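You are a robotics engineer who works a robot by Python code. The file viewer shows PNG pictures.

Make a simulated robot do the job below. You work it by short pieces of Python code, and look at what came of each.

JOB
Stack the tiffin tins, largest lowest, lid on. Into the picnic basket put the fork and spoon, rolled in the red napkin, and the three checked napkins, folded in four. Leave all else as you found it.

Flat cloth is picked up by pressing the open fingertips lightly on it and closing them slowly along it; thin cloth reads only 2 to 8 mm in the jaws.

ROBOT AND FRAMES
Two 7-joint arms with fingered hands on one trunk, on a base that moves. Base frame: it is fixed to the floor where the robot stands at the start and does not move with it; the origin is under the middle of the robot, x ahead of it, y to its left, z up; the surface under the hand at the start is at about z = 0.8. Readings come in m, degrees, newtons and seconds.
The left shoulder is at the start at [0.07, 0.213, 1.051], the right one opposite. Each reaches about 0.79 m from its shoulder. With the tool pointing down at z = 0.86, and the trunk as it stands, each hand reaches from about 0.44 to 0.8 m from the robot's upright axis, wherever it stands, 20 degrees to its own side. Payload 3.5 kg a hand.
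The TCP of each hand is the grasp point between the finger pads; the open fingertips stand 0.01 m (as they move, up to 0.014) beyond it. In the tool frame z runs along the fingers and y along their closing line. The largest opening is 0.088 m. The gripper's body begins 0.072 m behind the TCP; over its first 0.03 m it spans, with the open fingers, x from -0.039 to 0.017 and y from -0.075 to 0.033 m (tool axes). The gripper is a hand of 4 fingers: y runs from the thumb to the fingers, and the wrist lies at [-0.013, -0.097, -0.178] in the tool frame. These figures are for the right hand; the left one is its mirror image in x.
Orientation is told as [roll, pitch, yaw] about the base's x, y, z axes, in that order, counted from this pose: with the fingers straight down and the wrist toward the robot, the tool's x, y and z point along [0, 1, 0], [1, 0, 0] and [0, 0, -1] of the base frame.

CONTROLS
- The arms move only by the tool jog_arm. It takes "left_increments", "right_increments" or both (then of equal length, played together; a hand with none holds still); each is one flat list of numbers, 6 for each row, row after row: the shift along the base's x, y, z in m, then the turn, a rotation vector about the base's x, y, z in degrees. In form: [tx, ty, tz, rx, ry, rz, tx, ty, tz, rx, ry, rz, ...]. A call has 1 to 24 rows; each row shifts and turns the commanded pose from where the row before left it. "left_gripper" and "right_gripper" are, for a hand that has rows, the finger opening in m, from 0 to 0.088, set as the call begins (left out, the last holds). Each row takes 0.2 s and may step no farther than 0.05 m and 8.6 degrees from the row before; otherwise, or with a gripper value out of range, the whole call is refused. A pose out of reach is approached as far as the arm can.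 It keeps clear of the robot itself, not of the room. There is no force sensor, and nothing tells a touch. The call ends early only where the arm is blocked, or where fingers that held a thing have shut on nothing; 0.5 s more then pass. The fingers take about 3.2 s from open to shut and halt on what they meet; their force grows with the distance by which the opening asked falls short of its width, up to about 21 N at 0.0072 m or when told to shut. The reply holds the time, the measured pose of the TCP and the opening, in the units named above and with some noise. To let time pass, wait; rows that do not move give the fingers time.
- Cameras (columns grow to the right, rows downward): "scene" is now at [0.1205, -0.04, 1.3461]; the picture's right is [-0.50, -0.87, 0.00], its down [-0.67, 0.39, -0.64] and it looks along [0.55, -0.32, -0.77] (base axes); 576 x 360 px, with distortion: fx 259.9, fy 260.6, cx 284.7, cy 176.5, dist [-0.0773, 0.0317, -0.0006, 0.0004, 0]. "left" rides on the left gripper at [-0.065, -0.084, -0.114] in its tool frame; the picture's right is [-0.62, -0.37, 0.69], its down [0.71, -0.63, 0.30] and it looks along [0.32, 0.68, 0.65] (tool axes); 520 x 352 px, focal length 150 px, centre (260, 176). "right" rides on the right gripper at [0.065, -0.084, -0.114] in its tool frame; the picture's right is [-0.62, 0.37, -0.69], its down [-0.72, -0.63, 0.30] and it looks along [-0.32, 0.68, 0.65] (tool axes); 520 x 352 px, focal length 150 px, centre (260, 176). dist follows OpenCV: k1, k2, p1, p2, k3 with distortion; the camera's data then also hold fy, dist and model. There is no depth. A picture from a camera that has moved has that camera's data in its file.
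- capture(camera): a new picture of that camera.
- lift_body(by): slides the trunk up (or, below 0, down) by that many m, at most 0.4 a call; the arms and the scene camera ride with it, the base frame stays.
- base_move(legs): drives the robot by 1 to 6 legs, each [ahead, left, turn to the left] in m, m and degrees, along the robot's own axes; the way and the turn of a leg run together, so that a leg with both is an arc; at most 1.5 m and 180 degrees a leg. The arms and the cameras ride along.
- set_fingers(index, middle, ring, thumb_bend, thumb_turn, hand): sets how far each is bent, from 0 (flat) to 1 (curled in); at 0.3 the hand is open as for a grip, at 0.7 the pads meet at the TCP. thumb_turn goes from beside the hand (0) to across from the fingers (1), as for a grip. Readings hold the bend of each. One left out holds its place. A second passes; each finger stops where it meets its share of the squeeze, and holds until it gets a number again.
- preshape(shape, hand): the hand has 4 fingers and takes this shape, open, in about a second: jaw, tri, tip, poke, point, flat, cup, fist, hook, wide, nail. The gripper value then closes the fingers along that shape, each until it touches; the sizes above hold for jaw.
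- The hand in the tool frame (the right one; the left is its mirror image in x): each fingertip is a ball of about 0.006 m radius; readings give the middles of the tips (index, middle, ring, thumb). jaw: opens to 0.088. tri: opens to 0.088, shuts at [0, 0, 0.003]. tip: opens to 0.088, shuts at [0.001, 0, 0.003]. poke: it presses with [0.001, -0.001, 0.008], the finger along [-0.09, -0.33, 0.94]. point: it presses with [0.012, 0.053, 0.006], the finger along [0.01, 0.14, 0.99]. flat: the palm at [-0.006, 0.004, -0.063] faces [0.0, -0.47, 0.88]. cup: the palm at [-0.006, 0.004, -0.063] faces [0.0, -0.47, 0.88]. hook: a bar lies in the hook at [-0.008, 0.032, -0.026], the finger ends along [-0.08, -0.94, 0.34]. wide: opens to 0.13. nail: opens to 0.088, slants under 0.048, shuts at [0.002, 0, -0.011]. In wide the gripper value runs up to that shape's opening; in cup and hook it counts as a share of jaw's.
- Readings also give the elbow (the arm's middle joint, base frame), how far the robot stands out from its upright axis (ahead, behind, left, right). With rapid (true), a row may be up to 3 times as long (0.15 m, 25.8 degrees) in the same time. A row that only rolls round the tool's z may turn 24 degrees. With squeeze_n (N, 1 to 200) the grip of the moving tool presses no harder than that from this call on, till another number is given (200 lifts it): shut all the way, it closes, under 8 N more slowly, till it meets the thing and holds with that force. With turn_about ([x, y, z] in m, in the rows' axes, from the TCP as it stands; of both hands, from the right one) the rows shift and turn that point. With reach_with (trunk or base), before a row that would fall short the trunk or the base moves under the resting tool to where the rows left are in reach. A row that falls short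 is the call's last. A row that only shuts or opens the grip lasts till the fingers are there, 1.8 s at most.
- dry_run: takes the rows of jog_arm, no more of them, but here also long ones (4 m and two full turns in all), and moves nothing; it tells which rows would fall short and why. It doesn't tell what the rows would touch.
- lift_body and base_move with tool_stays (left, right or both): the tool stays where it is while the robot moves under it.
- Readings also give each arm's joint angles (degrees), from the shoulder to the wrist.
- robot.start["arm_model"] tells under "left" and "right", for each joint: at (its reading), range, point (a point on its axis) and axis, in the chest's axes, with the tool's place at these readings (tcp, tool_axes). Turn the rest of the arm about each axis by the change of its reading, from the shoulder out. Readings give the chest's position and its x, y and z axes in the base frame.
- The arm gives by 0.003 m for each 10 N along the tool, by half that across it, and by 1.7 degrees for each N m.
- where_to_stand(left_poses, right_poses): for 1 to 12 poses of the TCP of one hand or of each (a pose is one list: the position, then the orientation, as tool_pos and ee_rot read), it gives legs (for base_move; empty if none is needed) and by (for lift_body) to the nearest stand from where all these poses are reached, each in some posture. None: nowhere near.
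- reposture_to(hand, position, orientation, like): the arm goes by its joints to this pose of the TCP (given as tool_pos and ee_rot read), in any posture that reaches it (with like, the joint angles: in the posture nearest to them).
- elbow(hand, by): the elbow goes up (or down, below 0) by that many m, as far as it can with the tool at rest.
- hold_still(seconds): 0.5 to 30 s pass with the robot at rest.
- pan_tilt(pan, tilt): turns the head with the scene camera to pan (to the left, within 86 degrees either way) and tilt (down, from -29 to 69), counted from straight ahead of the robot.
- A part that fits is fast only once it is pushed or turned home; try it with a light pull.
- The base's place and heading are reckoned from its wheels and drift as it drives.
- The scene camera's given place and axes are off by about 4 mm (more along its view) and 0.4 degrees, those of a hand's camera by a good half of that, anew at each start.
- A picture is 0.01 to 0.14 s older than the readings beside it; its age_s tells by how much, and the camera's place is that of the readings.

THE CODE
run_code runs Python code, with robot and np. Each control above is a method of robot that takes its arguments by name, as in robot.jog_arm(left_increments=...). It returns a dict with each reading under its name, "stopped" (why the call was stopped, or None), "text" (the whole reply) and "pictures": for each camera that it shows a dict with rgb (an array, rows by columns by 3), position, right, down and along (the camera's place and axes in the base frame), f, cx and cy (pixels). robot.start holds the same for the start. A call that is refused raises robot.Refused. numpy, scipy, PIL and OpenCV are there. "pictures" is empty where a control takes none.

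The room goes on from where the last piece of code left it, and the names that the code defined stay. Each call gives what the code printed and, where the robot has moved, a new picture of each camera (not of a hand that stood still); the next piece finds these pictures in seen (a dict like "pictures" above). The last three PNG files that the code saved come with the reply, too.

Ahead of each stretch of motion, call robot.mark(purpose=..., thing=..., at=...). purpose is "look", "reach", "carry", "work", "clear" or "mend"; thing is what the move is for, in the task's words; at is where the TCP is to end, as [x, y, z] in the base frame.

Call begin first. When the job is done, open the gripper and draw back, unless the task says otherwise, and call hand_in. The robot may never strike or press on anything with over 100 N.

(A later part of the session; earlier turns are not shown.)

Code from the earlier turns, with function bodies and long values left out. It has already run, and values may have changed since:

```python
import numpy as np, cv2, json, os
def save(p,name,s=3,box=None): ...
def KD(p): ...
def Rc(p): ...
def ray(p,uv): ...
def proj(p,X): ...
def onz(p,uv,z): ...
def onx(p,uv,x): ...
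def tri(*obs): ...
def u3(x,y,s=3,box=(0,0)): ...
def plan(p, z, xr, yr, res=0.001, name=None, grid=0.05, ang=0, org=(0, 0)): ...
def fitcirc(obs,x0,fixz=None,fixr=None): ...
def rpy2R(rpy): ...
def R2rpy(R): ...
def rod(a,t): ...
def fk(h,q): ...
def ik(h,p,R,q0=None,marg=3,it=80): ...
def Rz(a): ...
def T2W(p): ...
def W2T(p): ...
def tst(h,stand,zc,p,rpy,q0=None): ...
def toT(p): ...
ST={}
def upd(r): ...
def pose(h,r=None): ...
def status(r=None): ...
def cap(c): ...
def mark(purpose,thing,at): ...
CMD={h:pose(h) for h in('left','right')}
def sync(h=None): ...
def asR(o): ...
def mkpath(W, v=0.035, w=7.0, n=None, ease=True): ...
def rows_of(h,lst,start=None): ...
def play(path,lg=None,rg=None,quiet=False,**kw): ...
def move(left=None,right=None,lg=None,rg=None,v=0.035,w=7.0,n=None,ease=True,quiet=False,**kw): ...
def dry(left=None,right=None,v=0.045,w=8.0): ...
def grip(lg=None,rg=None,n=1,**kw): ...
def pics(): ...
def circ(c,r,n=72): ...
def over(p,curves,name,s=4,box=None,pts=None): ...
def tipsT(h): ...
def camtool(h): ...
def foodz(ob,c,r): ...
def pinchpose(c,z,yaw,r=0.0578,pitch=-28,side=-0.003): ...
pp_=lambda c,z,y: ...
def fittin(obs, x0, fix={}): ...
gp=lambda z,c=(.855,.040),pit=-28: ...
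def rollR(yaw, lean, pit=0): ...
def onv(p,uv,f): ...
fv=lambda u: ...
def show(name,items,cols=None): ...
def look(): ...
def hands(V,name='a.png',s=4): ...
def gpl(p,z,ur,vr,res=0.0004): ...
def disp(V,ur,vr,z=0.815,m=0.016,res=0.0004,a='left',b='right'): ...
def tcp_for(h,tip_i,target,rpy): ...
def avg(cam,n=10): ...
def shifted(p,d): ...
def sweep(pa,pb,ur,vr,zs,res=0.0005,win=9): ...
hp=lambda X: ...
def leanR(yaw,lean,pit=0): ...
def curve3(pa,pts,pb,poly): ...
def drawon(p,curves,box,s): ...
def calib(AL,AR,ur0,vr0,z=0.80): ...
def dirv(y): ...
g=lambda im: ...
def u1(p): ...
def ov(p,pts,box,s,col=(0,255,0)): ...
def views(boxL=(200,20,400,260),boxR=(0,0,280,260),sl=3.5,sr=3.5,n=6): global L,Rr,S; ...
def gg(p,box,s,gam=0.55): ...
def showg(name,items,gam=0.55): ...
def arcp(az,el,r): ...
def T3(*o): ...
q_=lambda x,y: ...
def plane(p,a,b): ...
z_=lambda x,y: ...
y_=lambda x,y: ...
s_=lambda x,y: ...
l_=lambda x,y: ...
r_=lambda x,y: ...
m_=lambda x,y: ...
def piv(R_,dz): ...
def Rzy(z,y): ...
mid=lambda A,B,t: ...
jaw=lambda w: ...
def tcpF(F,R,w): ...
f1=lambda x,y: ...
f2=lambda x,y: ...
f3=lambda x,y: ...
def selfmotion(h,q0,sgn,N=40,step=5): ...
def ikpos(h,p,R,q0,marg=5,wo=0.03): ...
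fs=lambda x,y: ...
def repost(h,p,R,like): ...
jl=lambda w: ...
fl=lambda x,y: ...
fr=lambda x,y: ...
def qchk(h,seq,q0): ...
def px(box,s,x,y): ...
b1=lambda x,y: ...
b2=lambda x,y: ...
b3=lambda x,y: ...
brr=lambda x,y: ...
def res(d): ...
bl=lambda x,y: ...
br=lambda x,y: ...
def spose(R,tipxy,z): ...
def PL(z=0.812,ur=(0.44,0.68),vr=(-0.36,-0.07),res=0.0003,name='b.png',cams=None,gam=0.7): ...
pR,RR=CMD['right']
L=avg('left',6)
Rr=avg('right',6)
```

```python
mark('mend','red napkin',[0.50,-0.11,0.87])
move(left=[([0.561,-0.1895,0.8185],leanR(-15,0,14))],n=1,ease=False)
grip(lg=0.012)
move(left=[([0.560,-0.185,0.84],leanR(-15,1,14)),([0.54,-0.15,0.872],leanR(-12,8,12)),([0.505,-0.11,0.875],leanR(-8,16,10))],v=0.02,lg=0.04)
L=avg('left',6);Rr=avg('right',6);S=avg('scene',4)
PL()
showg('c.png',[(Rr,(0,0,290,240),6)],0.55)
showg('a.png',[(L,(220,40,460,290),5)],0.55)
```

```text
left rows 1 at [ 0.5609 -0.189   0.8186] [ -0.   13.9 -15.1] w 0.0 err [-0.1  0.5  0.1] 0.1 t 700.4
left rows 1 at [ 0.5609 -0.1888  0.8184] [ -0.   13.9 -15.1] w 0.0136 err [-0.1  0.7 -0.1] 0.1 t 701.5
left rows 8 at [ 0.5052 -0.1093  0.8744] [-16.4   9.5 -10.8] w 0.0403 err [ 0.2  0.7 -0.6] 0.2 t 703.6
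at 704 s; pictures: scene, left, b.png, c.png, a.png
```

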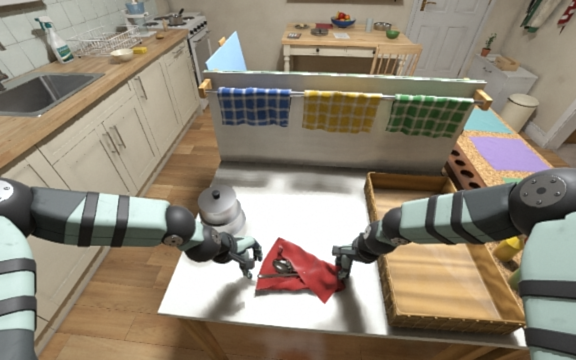

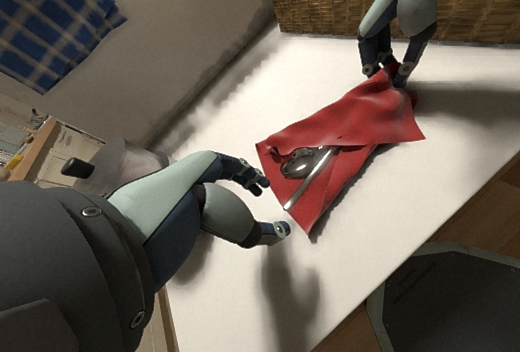

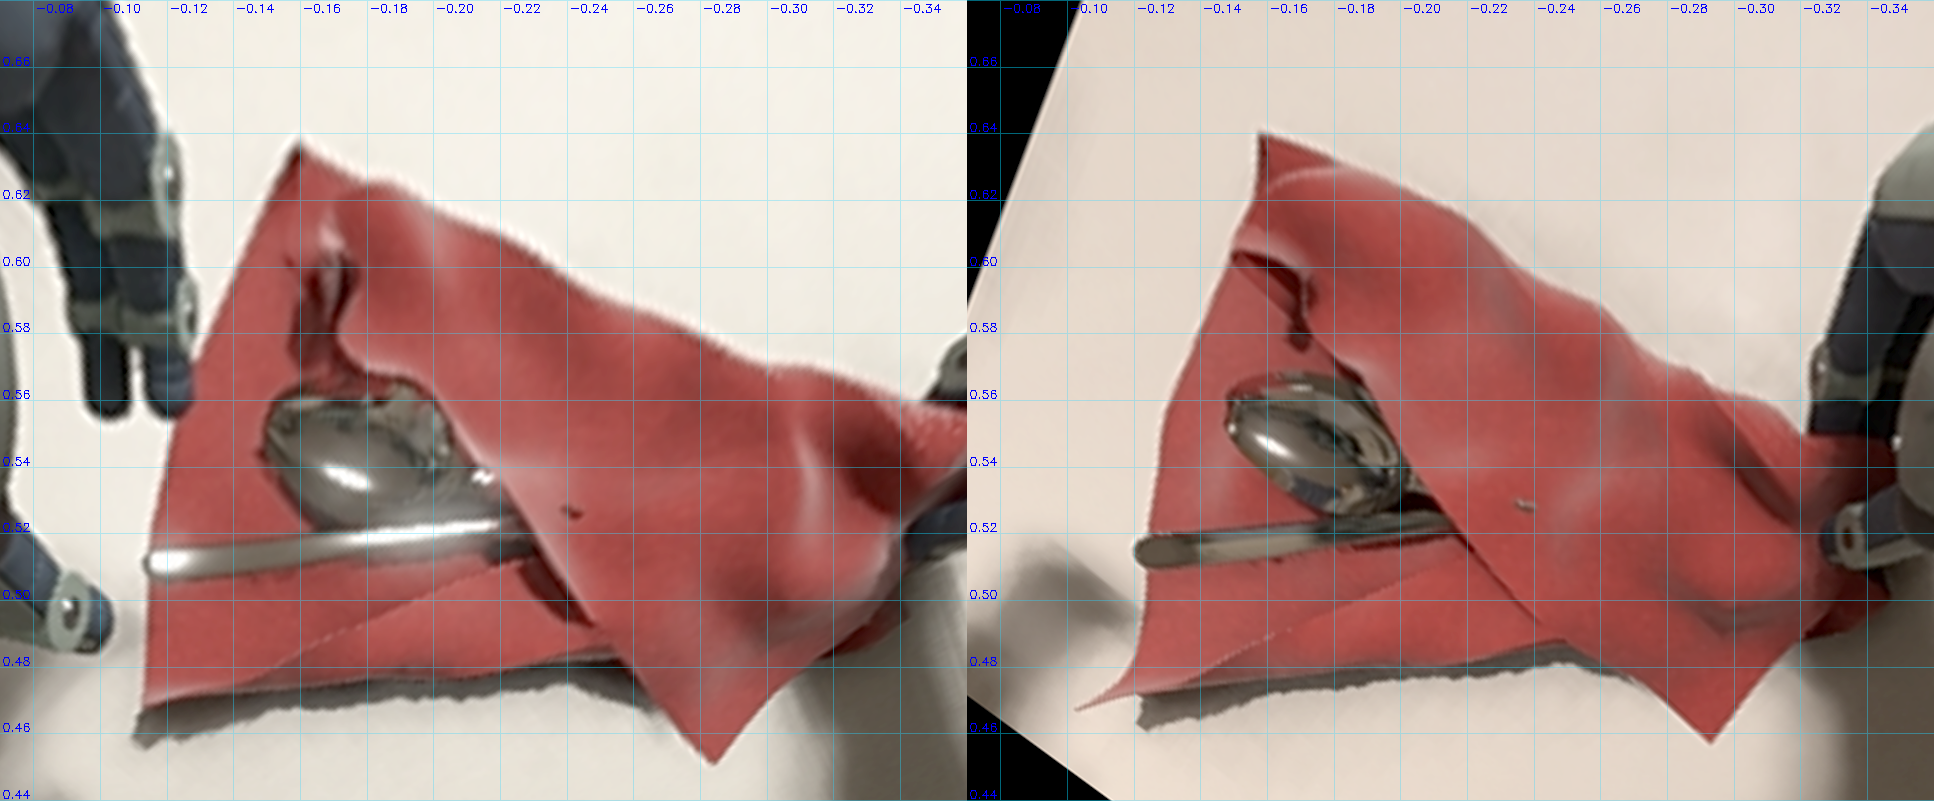

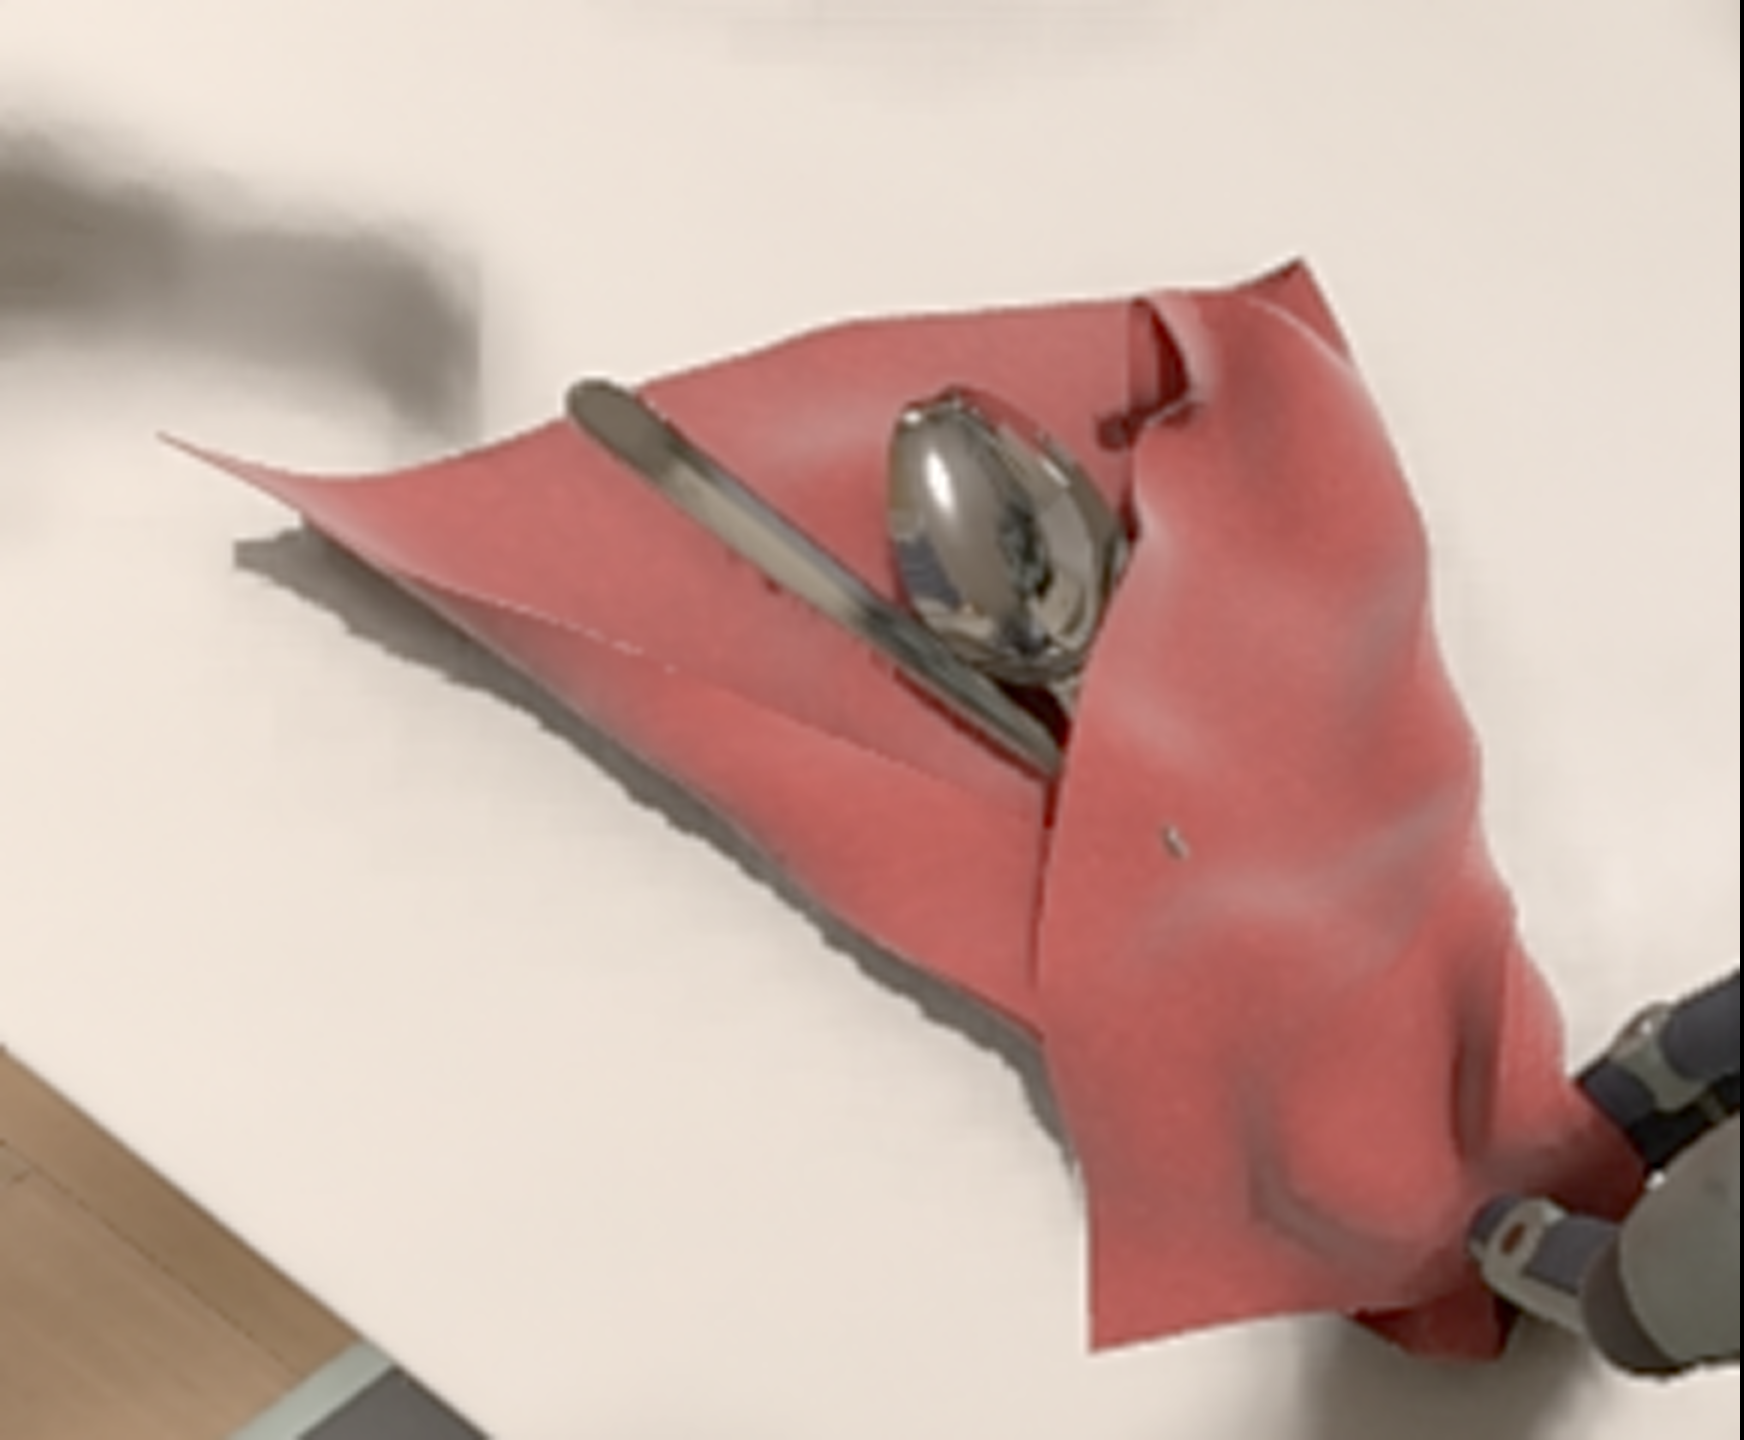

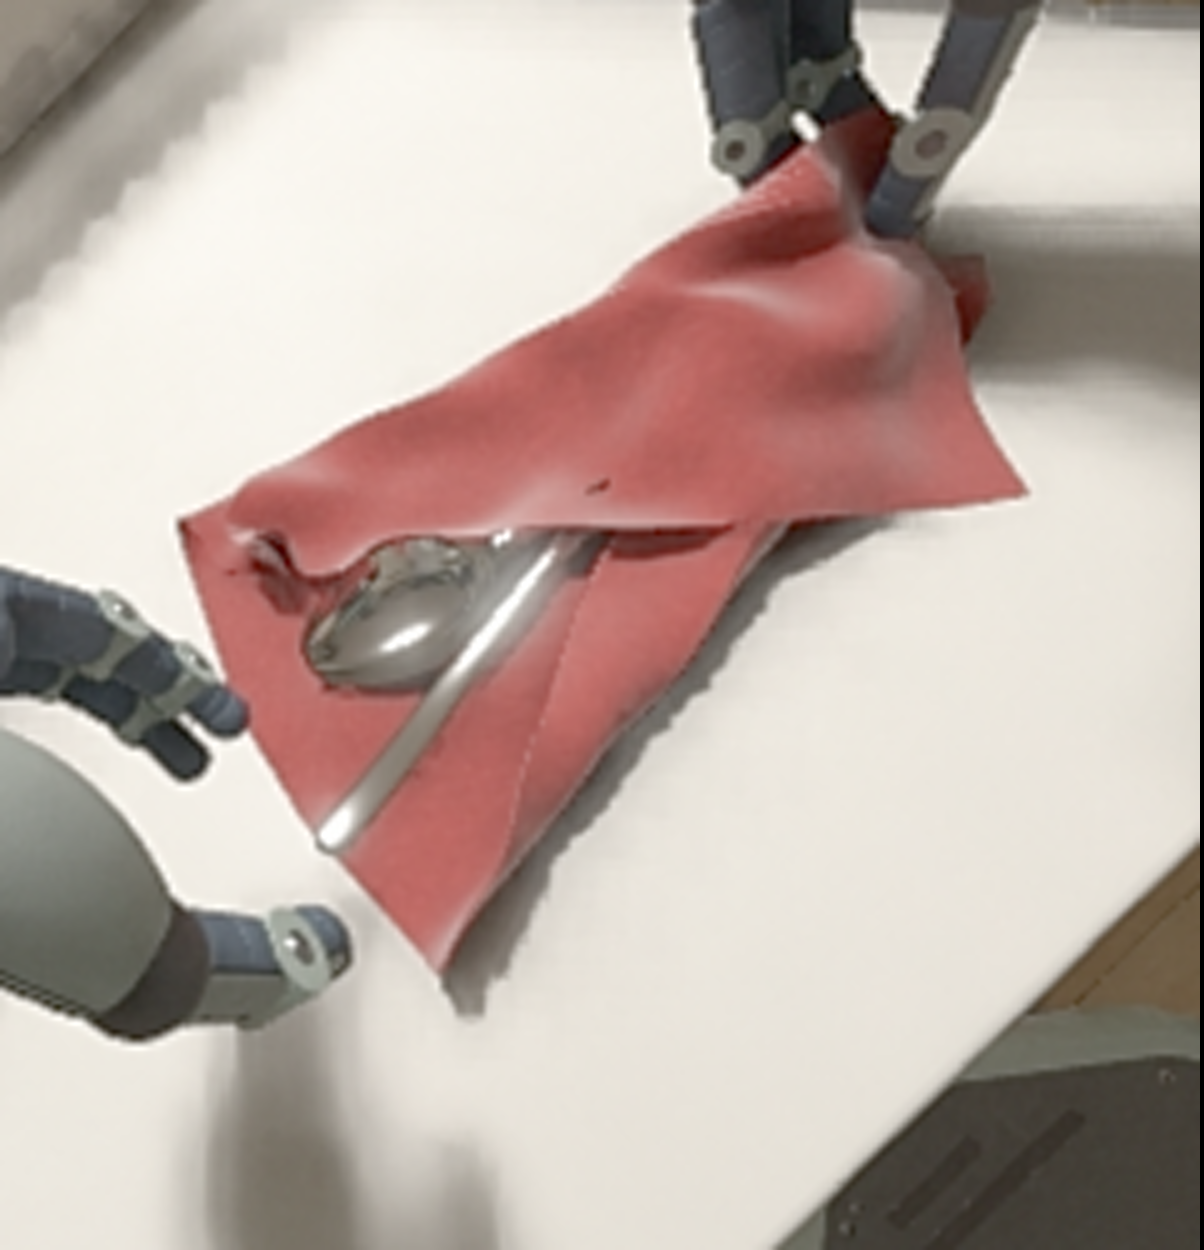

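```python
RS=shifted(Rr,np.array([-0.0075,0.0009,0]))
bl=lambda x,y:(220+x/5-.5,40+y/5-.5)
br=lambda x,y:(x/6-.5,y/6-.5)
print('corner',tri((L,bl(442,975)),(RS,br(157,432))))
print('shadow',tri((L,bl(468,1015)),(RS,br(235,555))))
print('fork end',tri((L,bl(325,845)),(RS,br(578,392))))
print('bowl tip',tri((L,bl(312,665)),(RS,br(925,398))))
print('far fold corner',tri((L,bl(178,523)),(RS,br(1300,258))))
print('side hem');curve3(L,[bl(415,940),bl(385,900),bl(350,865),bl(290,795),bl(245,715),bl(215,630)],RS,[br(157,432),br(260,468),br(360,478),br(460,462),br(560,425),br(640,388),br(760,345),br(850,322),br(1000,310),br(1130,298)])
RD=leanR(-8,16,4)
qchk('left',[([0.49,-0.11,0.85],RD),([0.475,-0.125,0.816],RD),([0.53,-0.125,0.862],leanR(-12,18,5)),([0.578,-0.134,0.822],leanR(-15,18,10))],ST['left_joint angles'])
```

```text
corner (array([ 0.4677, -0.1135,  0.8215]), [0.0017, 0.0017])
shadow (array([ 0.4595, -0.1099,  0.7997]), [0.001, 0.001])
fork end (array([ 0.5142, -0.1142,  0.8048]), [0.0008, 0.0008])
bowl tip (array([ 0.5542, -0.1499,  0.8138]), [0.0017, 0.0017])
far fold corner (array([ 0.6385, -0.1585,  0.8118]), [0.0018, 0.0018])
side hem
(302.5, 227.5) (array([ 0.4774, -0.1144,  0.8108]), [0.0001, 0.0001])
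(296.5, 219.5) (array([ 0.4904, -0.1158,  0.8057]), [0.0003, 0.0003])
(289.5, 212.5) (array([ 0.505 , -0.1153,  0.803 ]), [0.0002, 0.0002])
(277.5, 198.5) (array([ 0.5326, -0.1171,  0.8035]), [0.0002, 0.0002])
(268.5, 182.5) (array([ 0.5606, -0.125 ,  0.807 ]), [0.0004, 0.0004])
(262.5, 165.5) (array([ 0.5928, -0.1386,  0.807 ]), [0.0001, 0.0001])
[106.  43.  46. 123.  25.  30. -30.] 0.0003 [0.35 0.17 1.21]
[ 99.  40.  45. 122.  21.  36. -32.] 0.0001 [0.36 0.16 1.19]
[106.  39.  48. 113.  24.  18. -33.] 0.0 [0.36 0.16 1.22]
[ 99.  30.  49.  92.  22.   3. -38.] 0.0 [0.39 0.12 1.19]
at 704 s; pictures: none, as the robot has not moved
```

```python
RD=leanR(-6,12,0)
pi_=np.array([0.4725,-0.1275,0.8165])
qchk('left',[([0.48,-0.12,0.85],RD),(pi_,RD)],ST['left_joint angles'])
mark('mend','red napkin',pi_)
upd(robot.preshape(shape='jaw',hand='left'))
move(left=[([0.478,-0.122,0.848],leanR(-6,13,3))],lg=0.029,v=0.012,n=6)
move(left=[(pi_,RD)],v=0.010)
L=avg('left',4);Rr=avg('right',4)
print(tipsT('left'))
showg('c.png',[(Rr,(0,0,200,170),8)],0.55)
showg('a.png',[(L,(220,120,360,270),8)],0.55)
```

```text
[105.  37.  46. 128.  31.  42. -20.] 0.0001 [0.37 0.15 1.22]
[ 99.  35.  45. 125.  25.  47. -25.] 0.0002 [0.38 0.14 1.19]
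left rows 6 at [ 0.4775 -0.121   0.8479] [-13.2   3.1  -7. ] w 0.0283 err [-0.5  1.  -0.1] 0.4 t 706.2
left rows 5 at [ 0.4722 -0.1259  0.8159] [-12.2   0.2  -6.2] w 0.029 err [-0.3  1.6 -0.6] 0.3 t 707.4
[[ 0.492  -0.1334  0.8149]
 [ 0.4925 -0.1198  0.8107]
 [ 0.4949 -0.1056  0.8115]
 [ 0.4511 -0.1241  0.8139]]
at 707 s; pictures: scene, left, c.png, a.png
```

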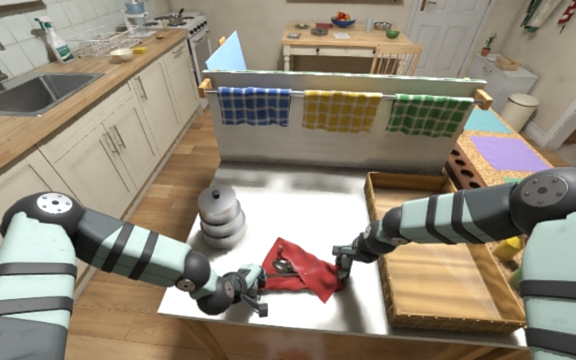

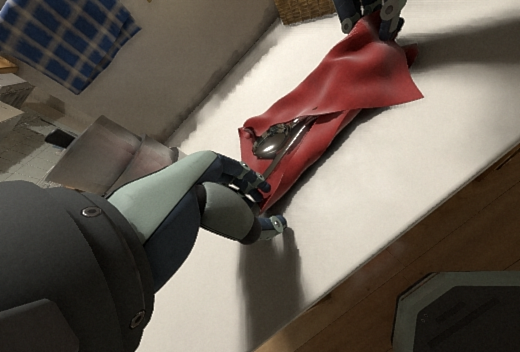

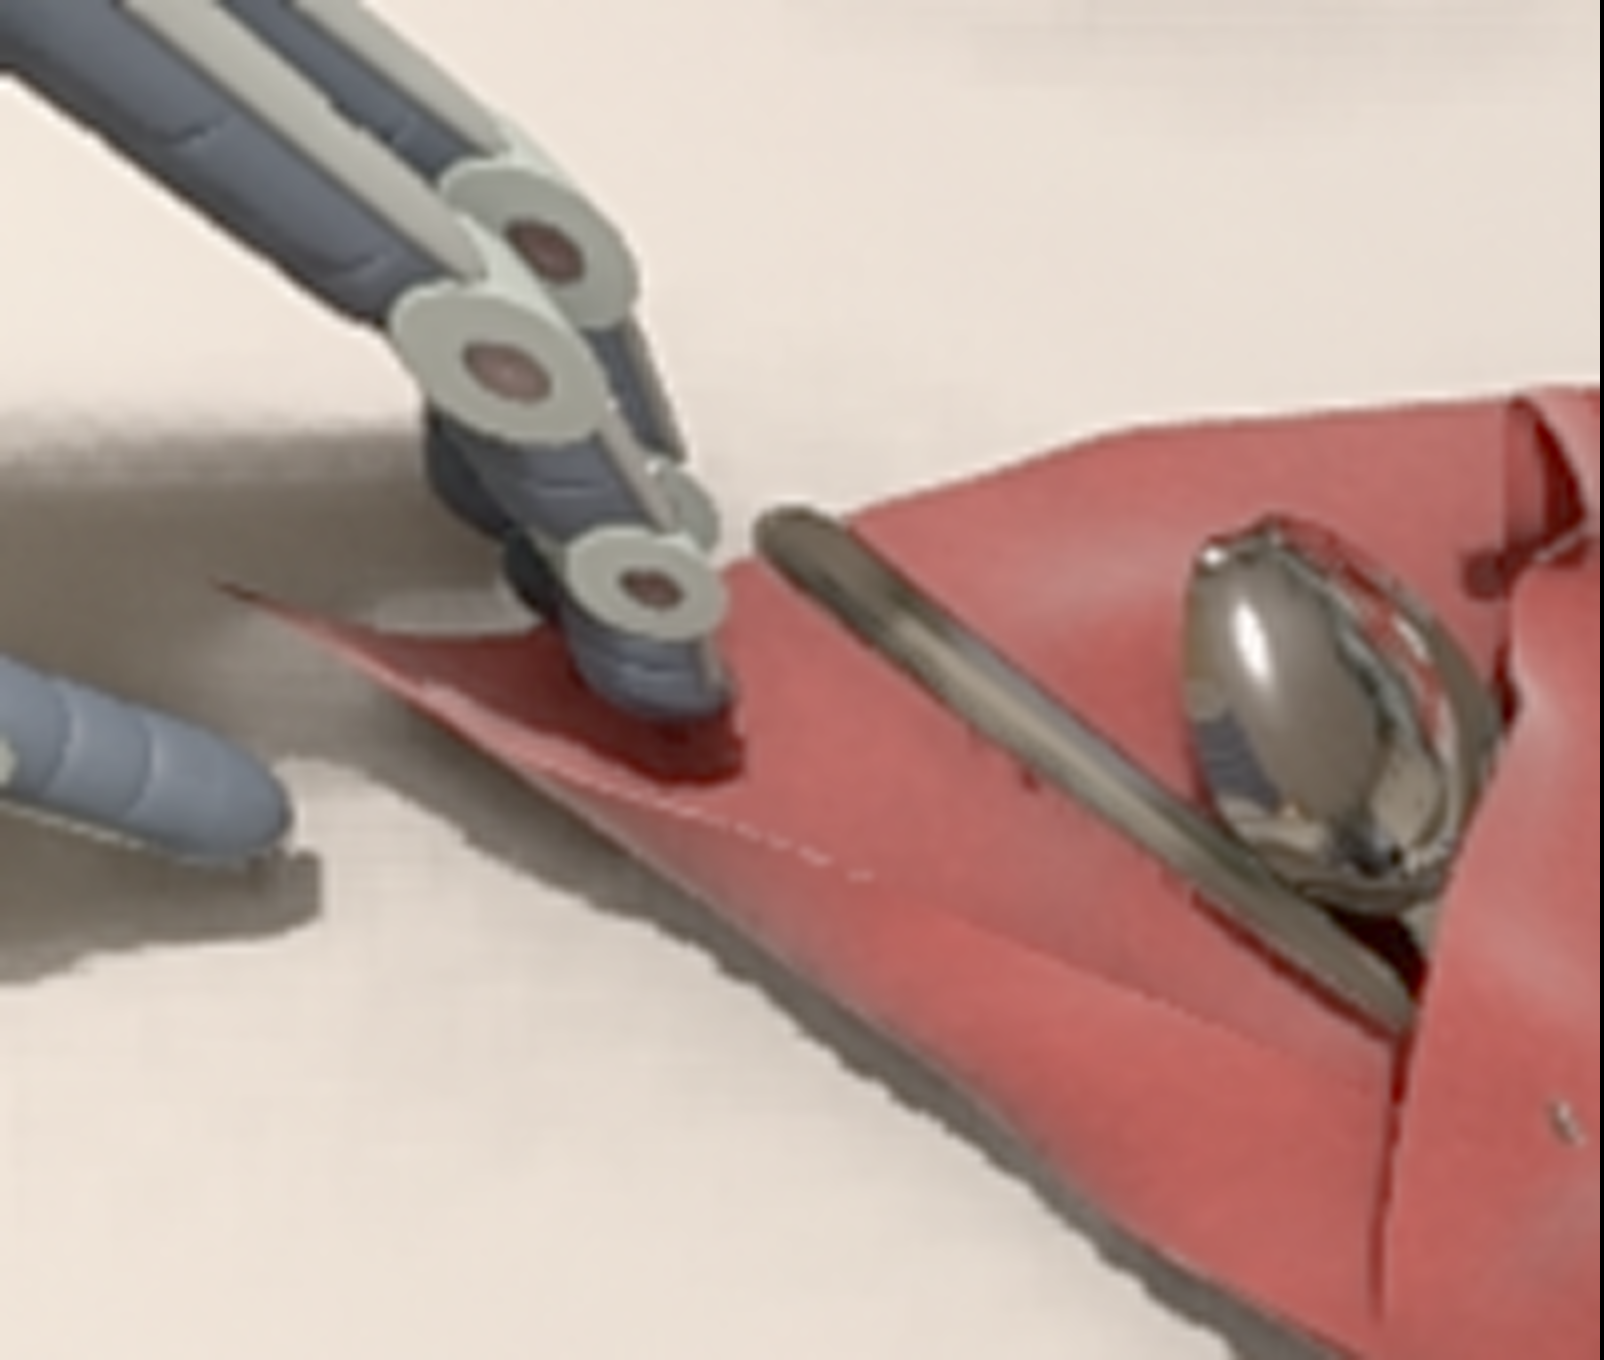

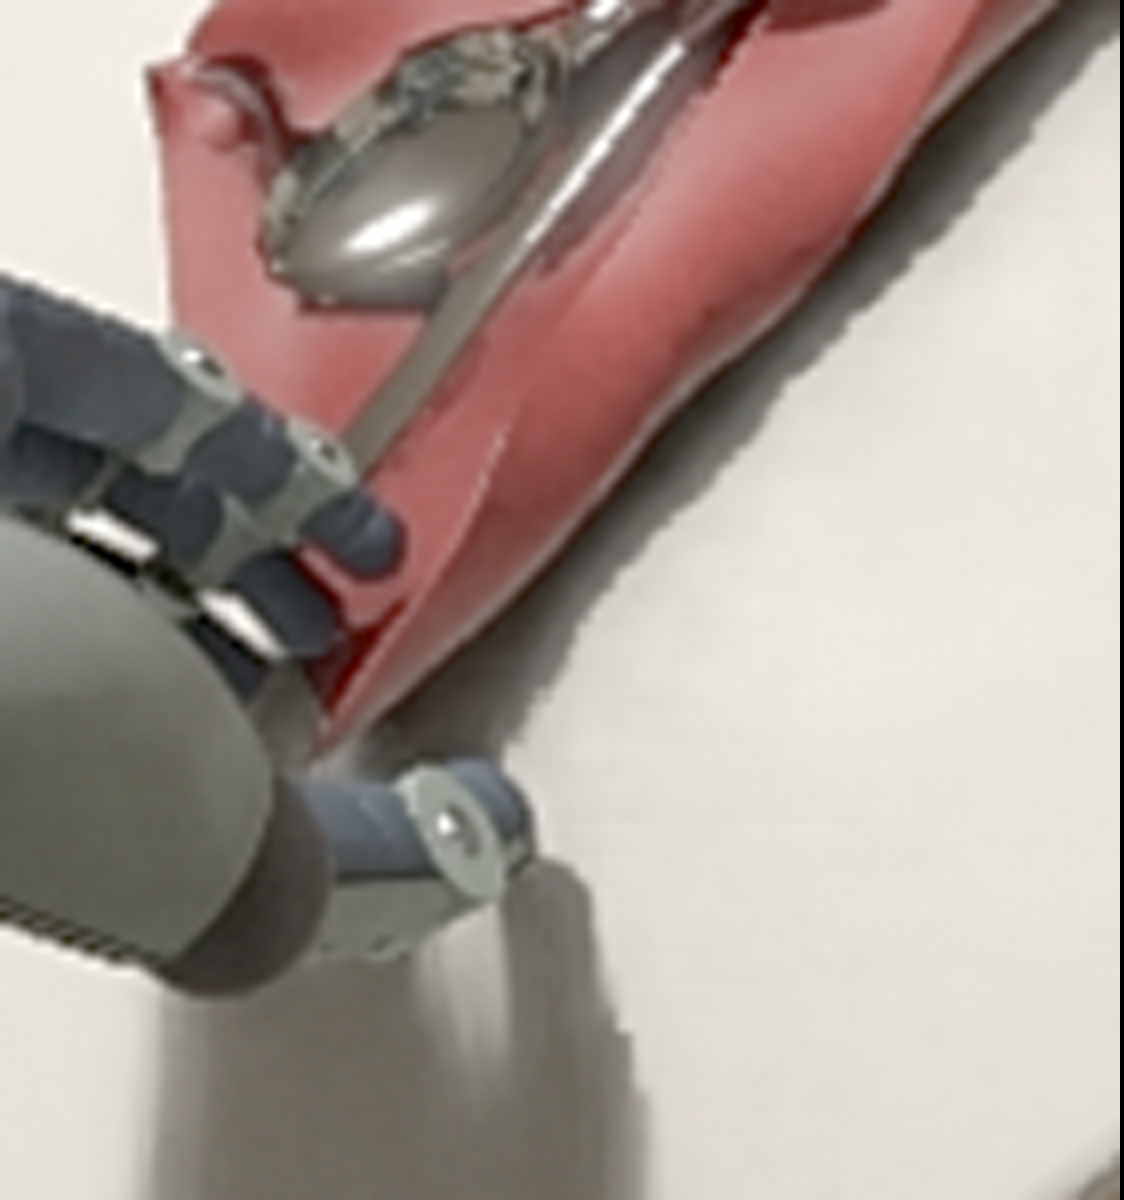

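```python
move(left=[([0.4815,-0.1305,0.8145],RD)],lg=0.0,n=5,ease=False,squeeze_n=10)
grip(lg=0.0)
mark('mend','red napkin',[0.497,-0.128,0.838])
move(left=[([0.497,-0.128,0.838],leanR(-7,13,2))],v=0.009)
L=avg('left',4);Rr=avg('right',4)
print(tipsT('left'))
showg('c.png',[(Rr,(0,0,290,240),6)],0.55)
showg('a.png',[(L,(220,40,460,290),5)],0.55)
```

```text
left rows 5 at [ 0.4814 -0.1286  0.814 ] [-12.2   0.2  -6.2] w 0.0 err [-0.1  1.9 -0.5] 0.3 t 708.9
left rows 1 at [ 0.4813 -0.1286  0.8141] [-12.2   0.1  -6.2] w 0.0 err [-0.2  1.9 -0.4] 0.3 t 709.5
left rows 5 at [ 0.4966 -0.1262  0.8377] [-13.    2.1  -7.3] w 0.0 err [-0.4  1.8 -0.3] 0.2 t 710.8
[[ 0.4982 -0.1312  0.8361]
 [ 0.4976 -0.117   0.8314]
 [ 0.497  -0.1042  0.8327]
 [ 0.4911 -0.1252  0.8346]]
at 711 s; pictures: scene, left, c.png, a.png
```

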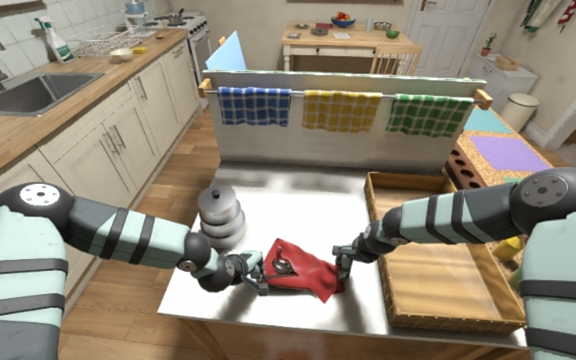

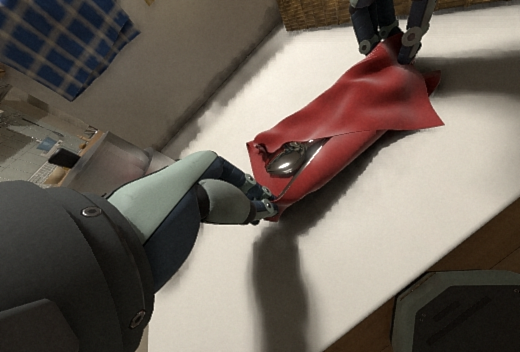

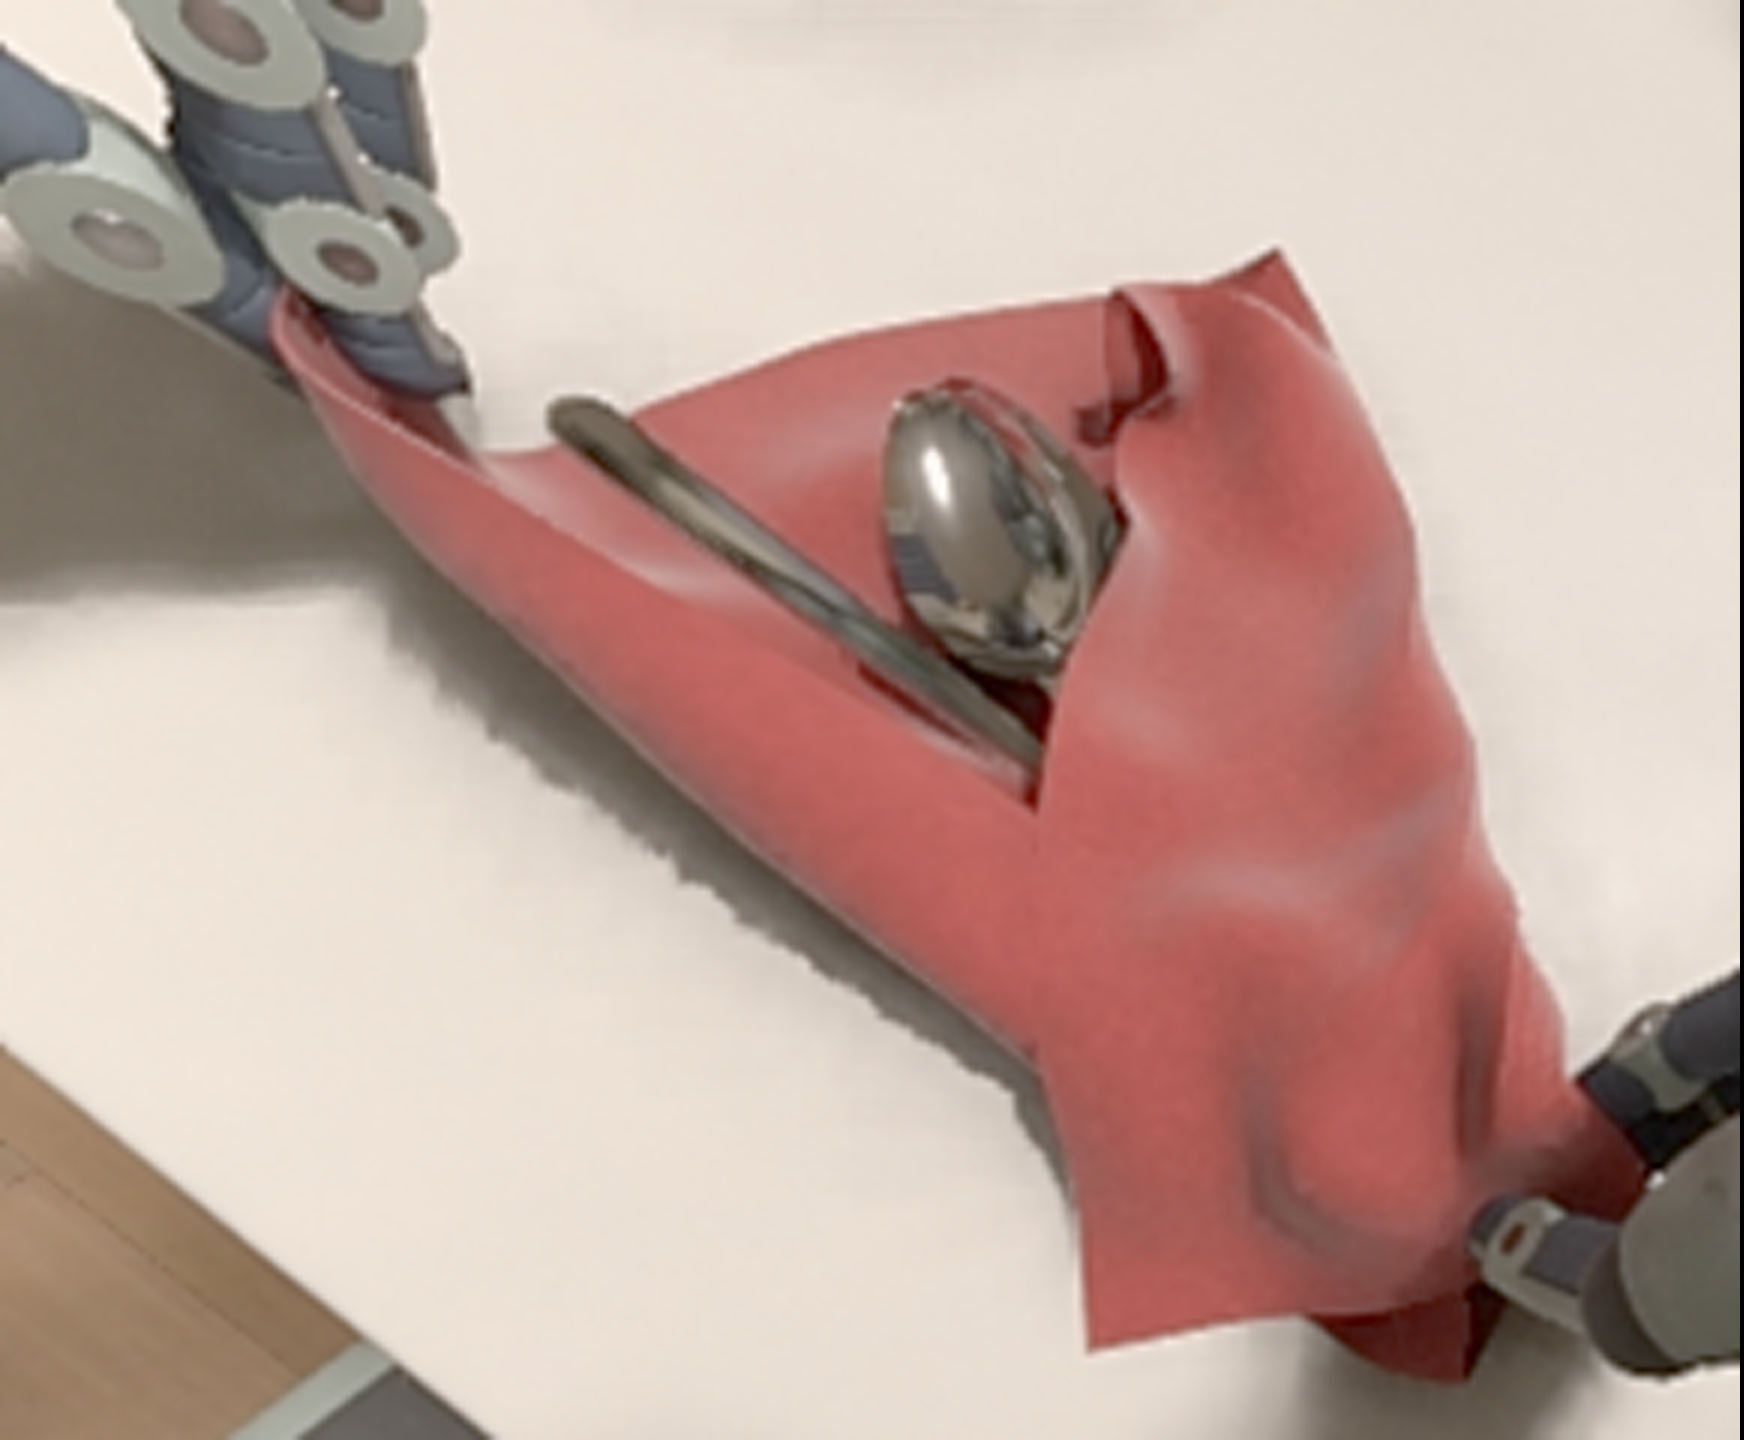

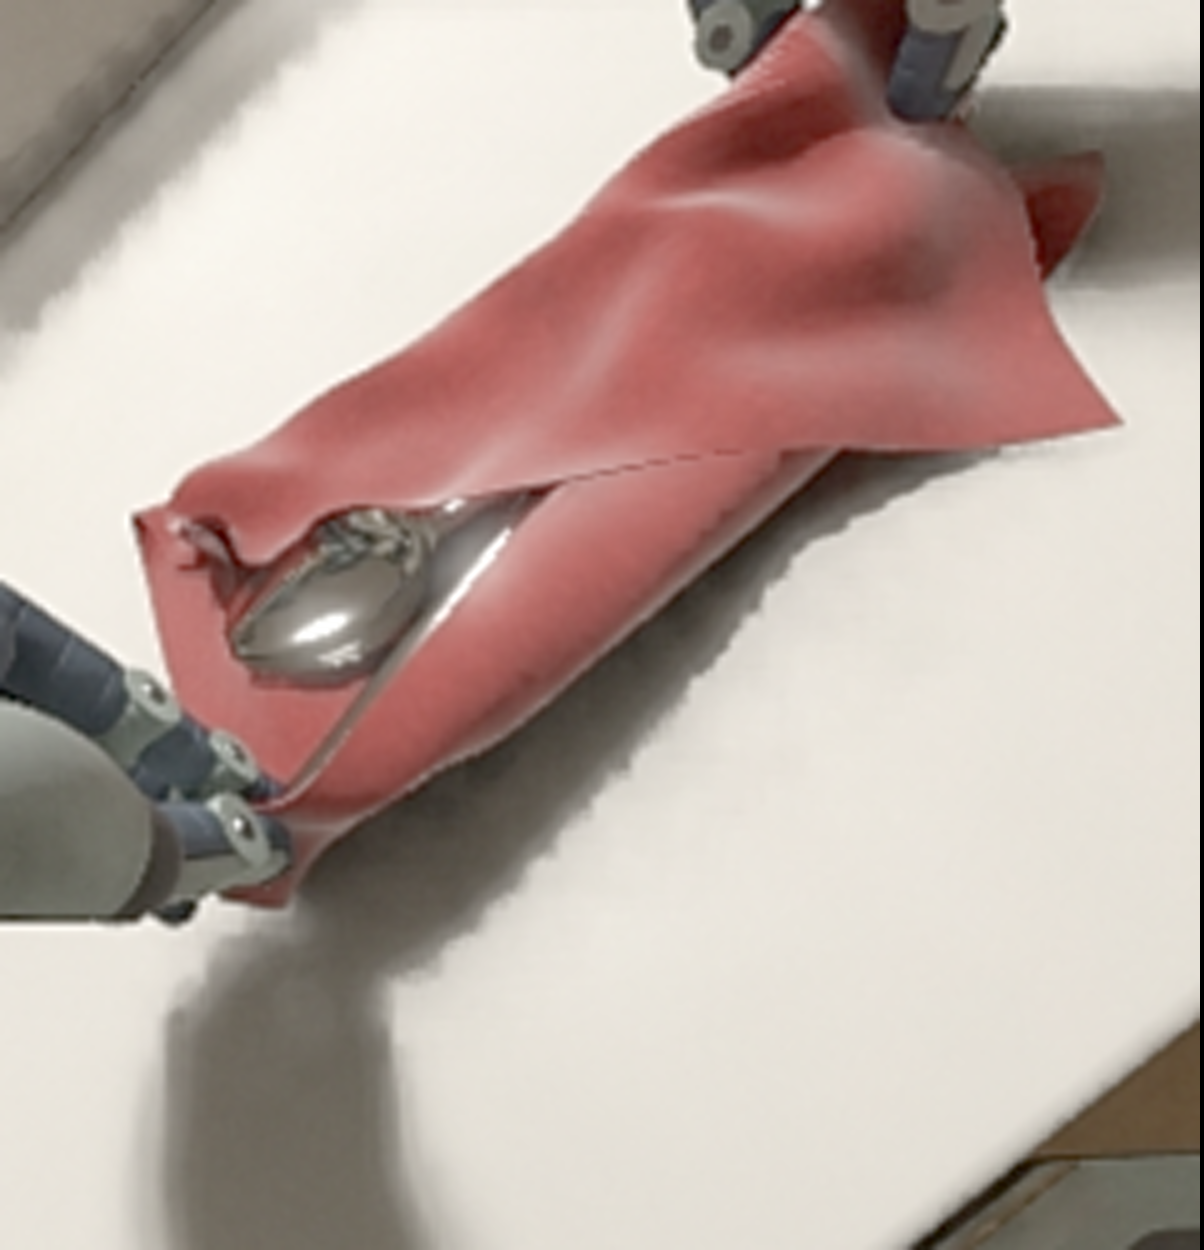

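```python
mark('mend','red napkin',[0.555,-0.130,0.848])
move(left=[([0.52,-0.127,0.853],leanR(-8,15,2)),([0.555,-0.130,0.849],leanR(-10,17,0))],v=0.009)
L=avg('left',4);Rr=avg('right',4)
showg('c.png',[(Rr,(0,0,290,240),6)],0.55)
showg('a.png',[(L,(220,0,480,290),5)],0.55)
PL()
```

```text
left rows 8 at [ 0.5547 -0.1284  0.8482] [-17.1   0.   -9.9] w 0.0 err [-0.3  1.6 -0.8] 0.1 t 712.8
at 713 s; pictures: scene, left, c.png, a.png, b.png
```

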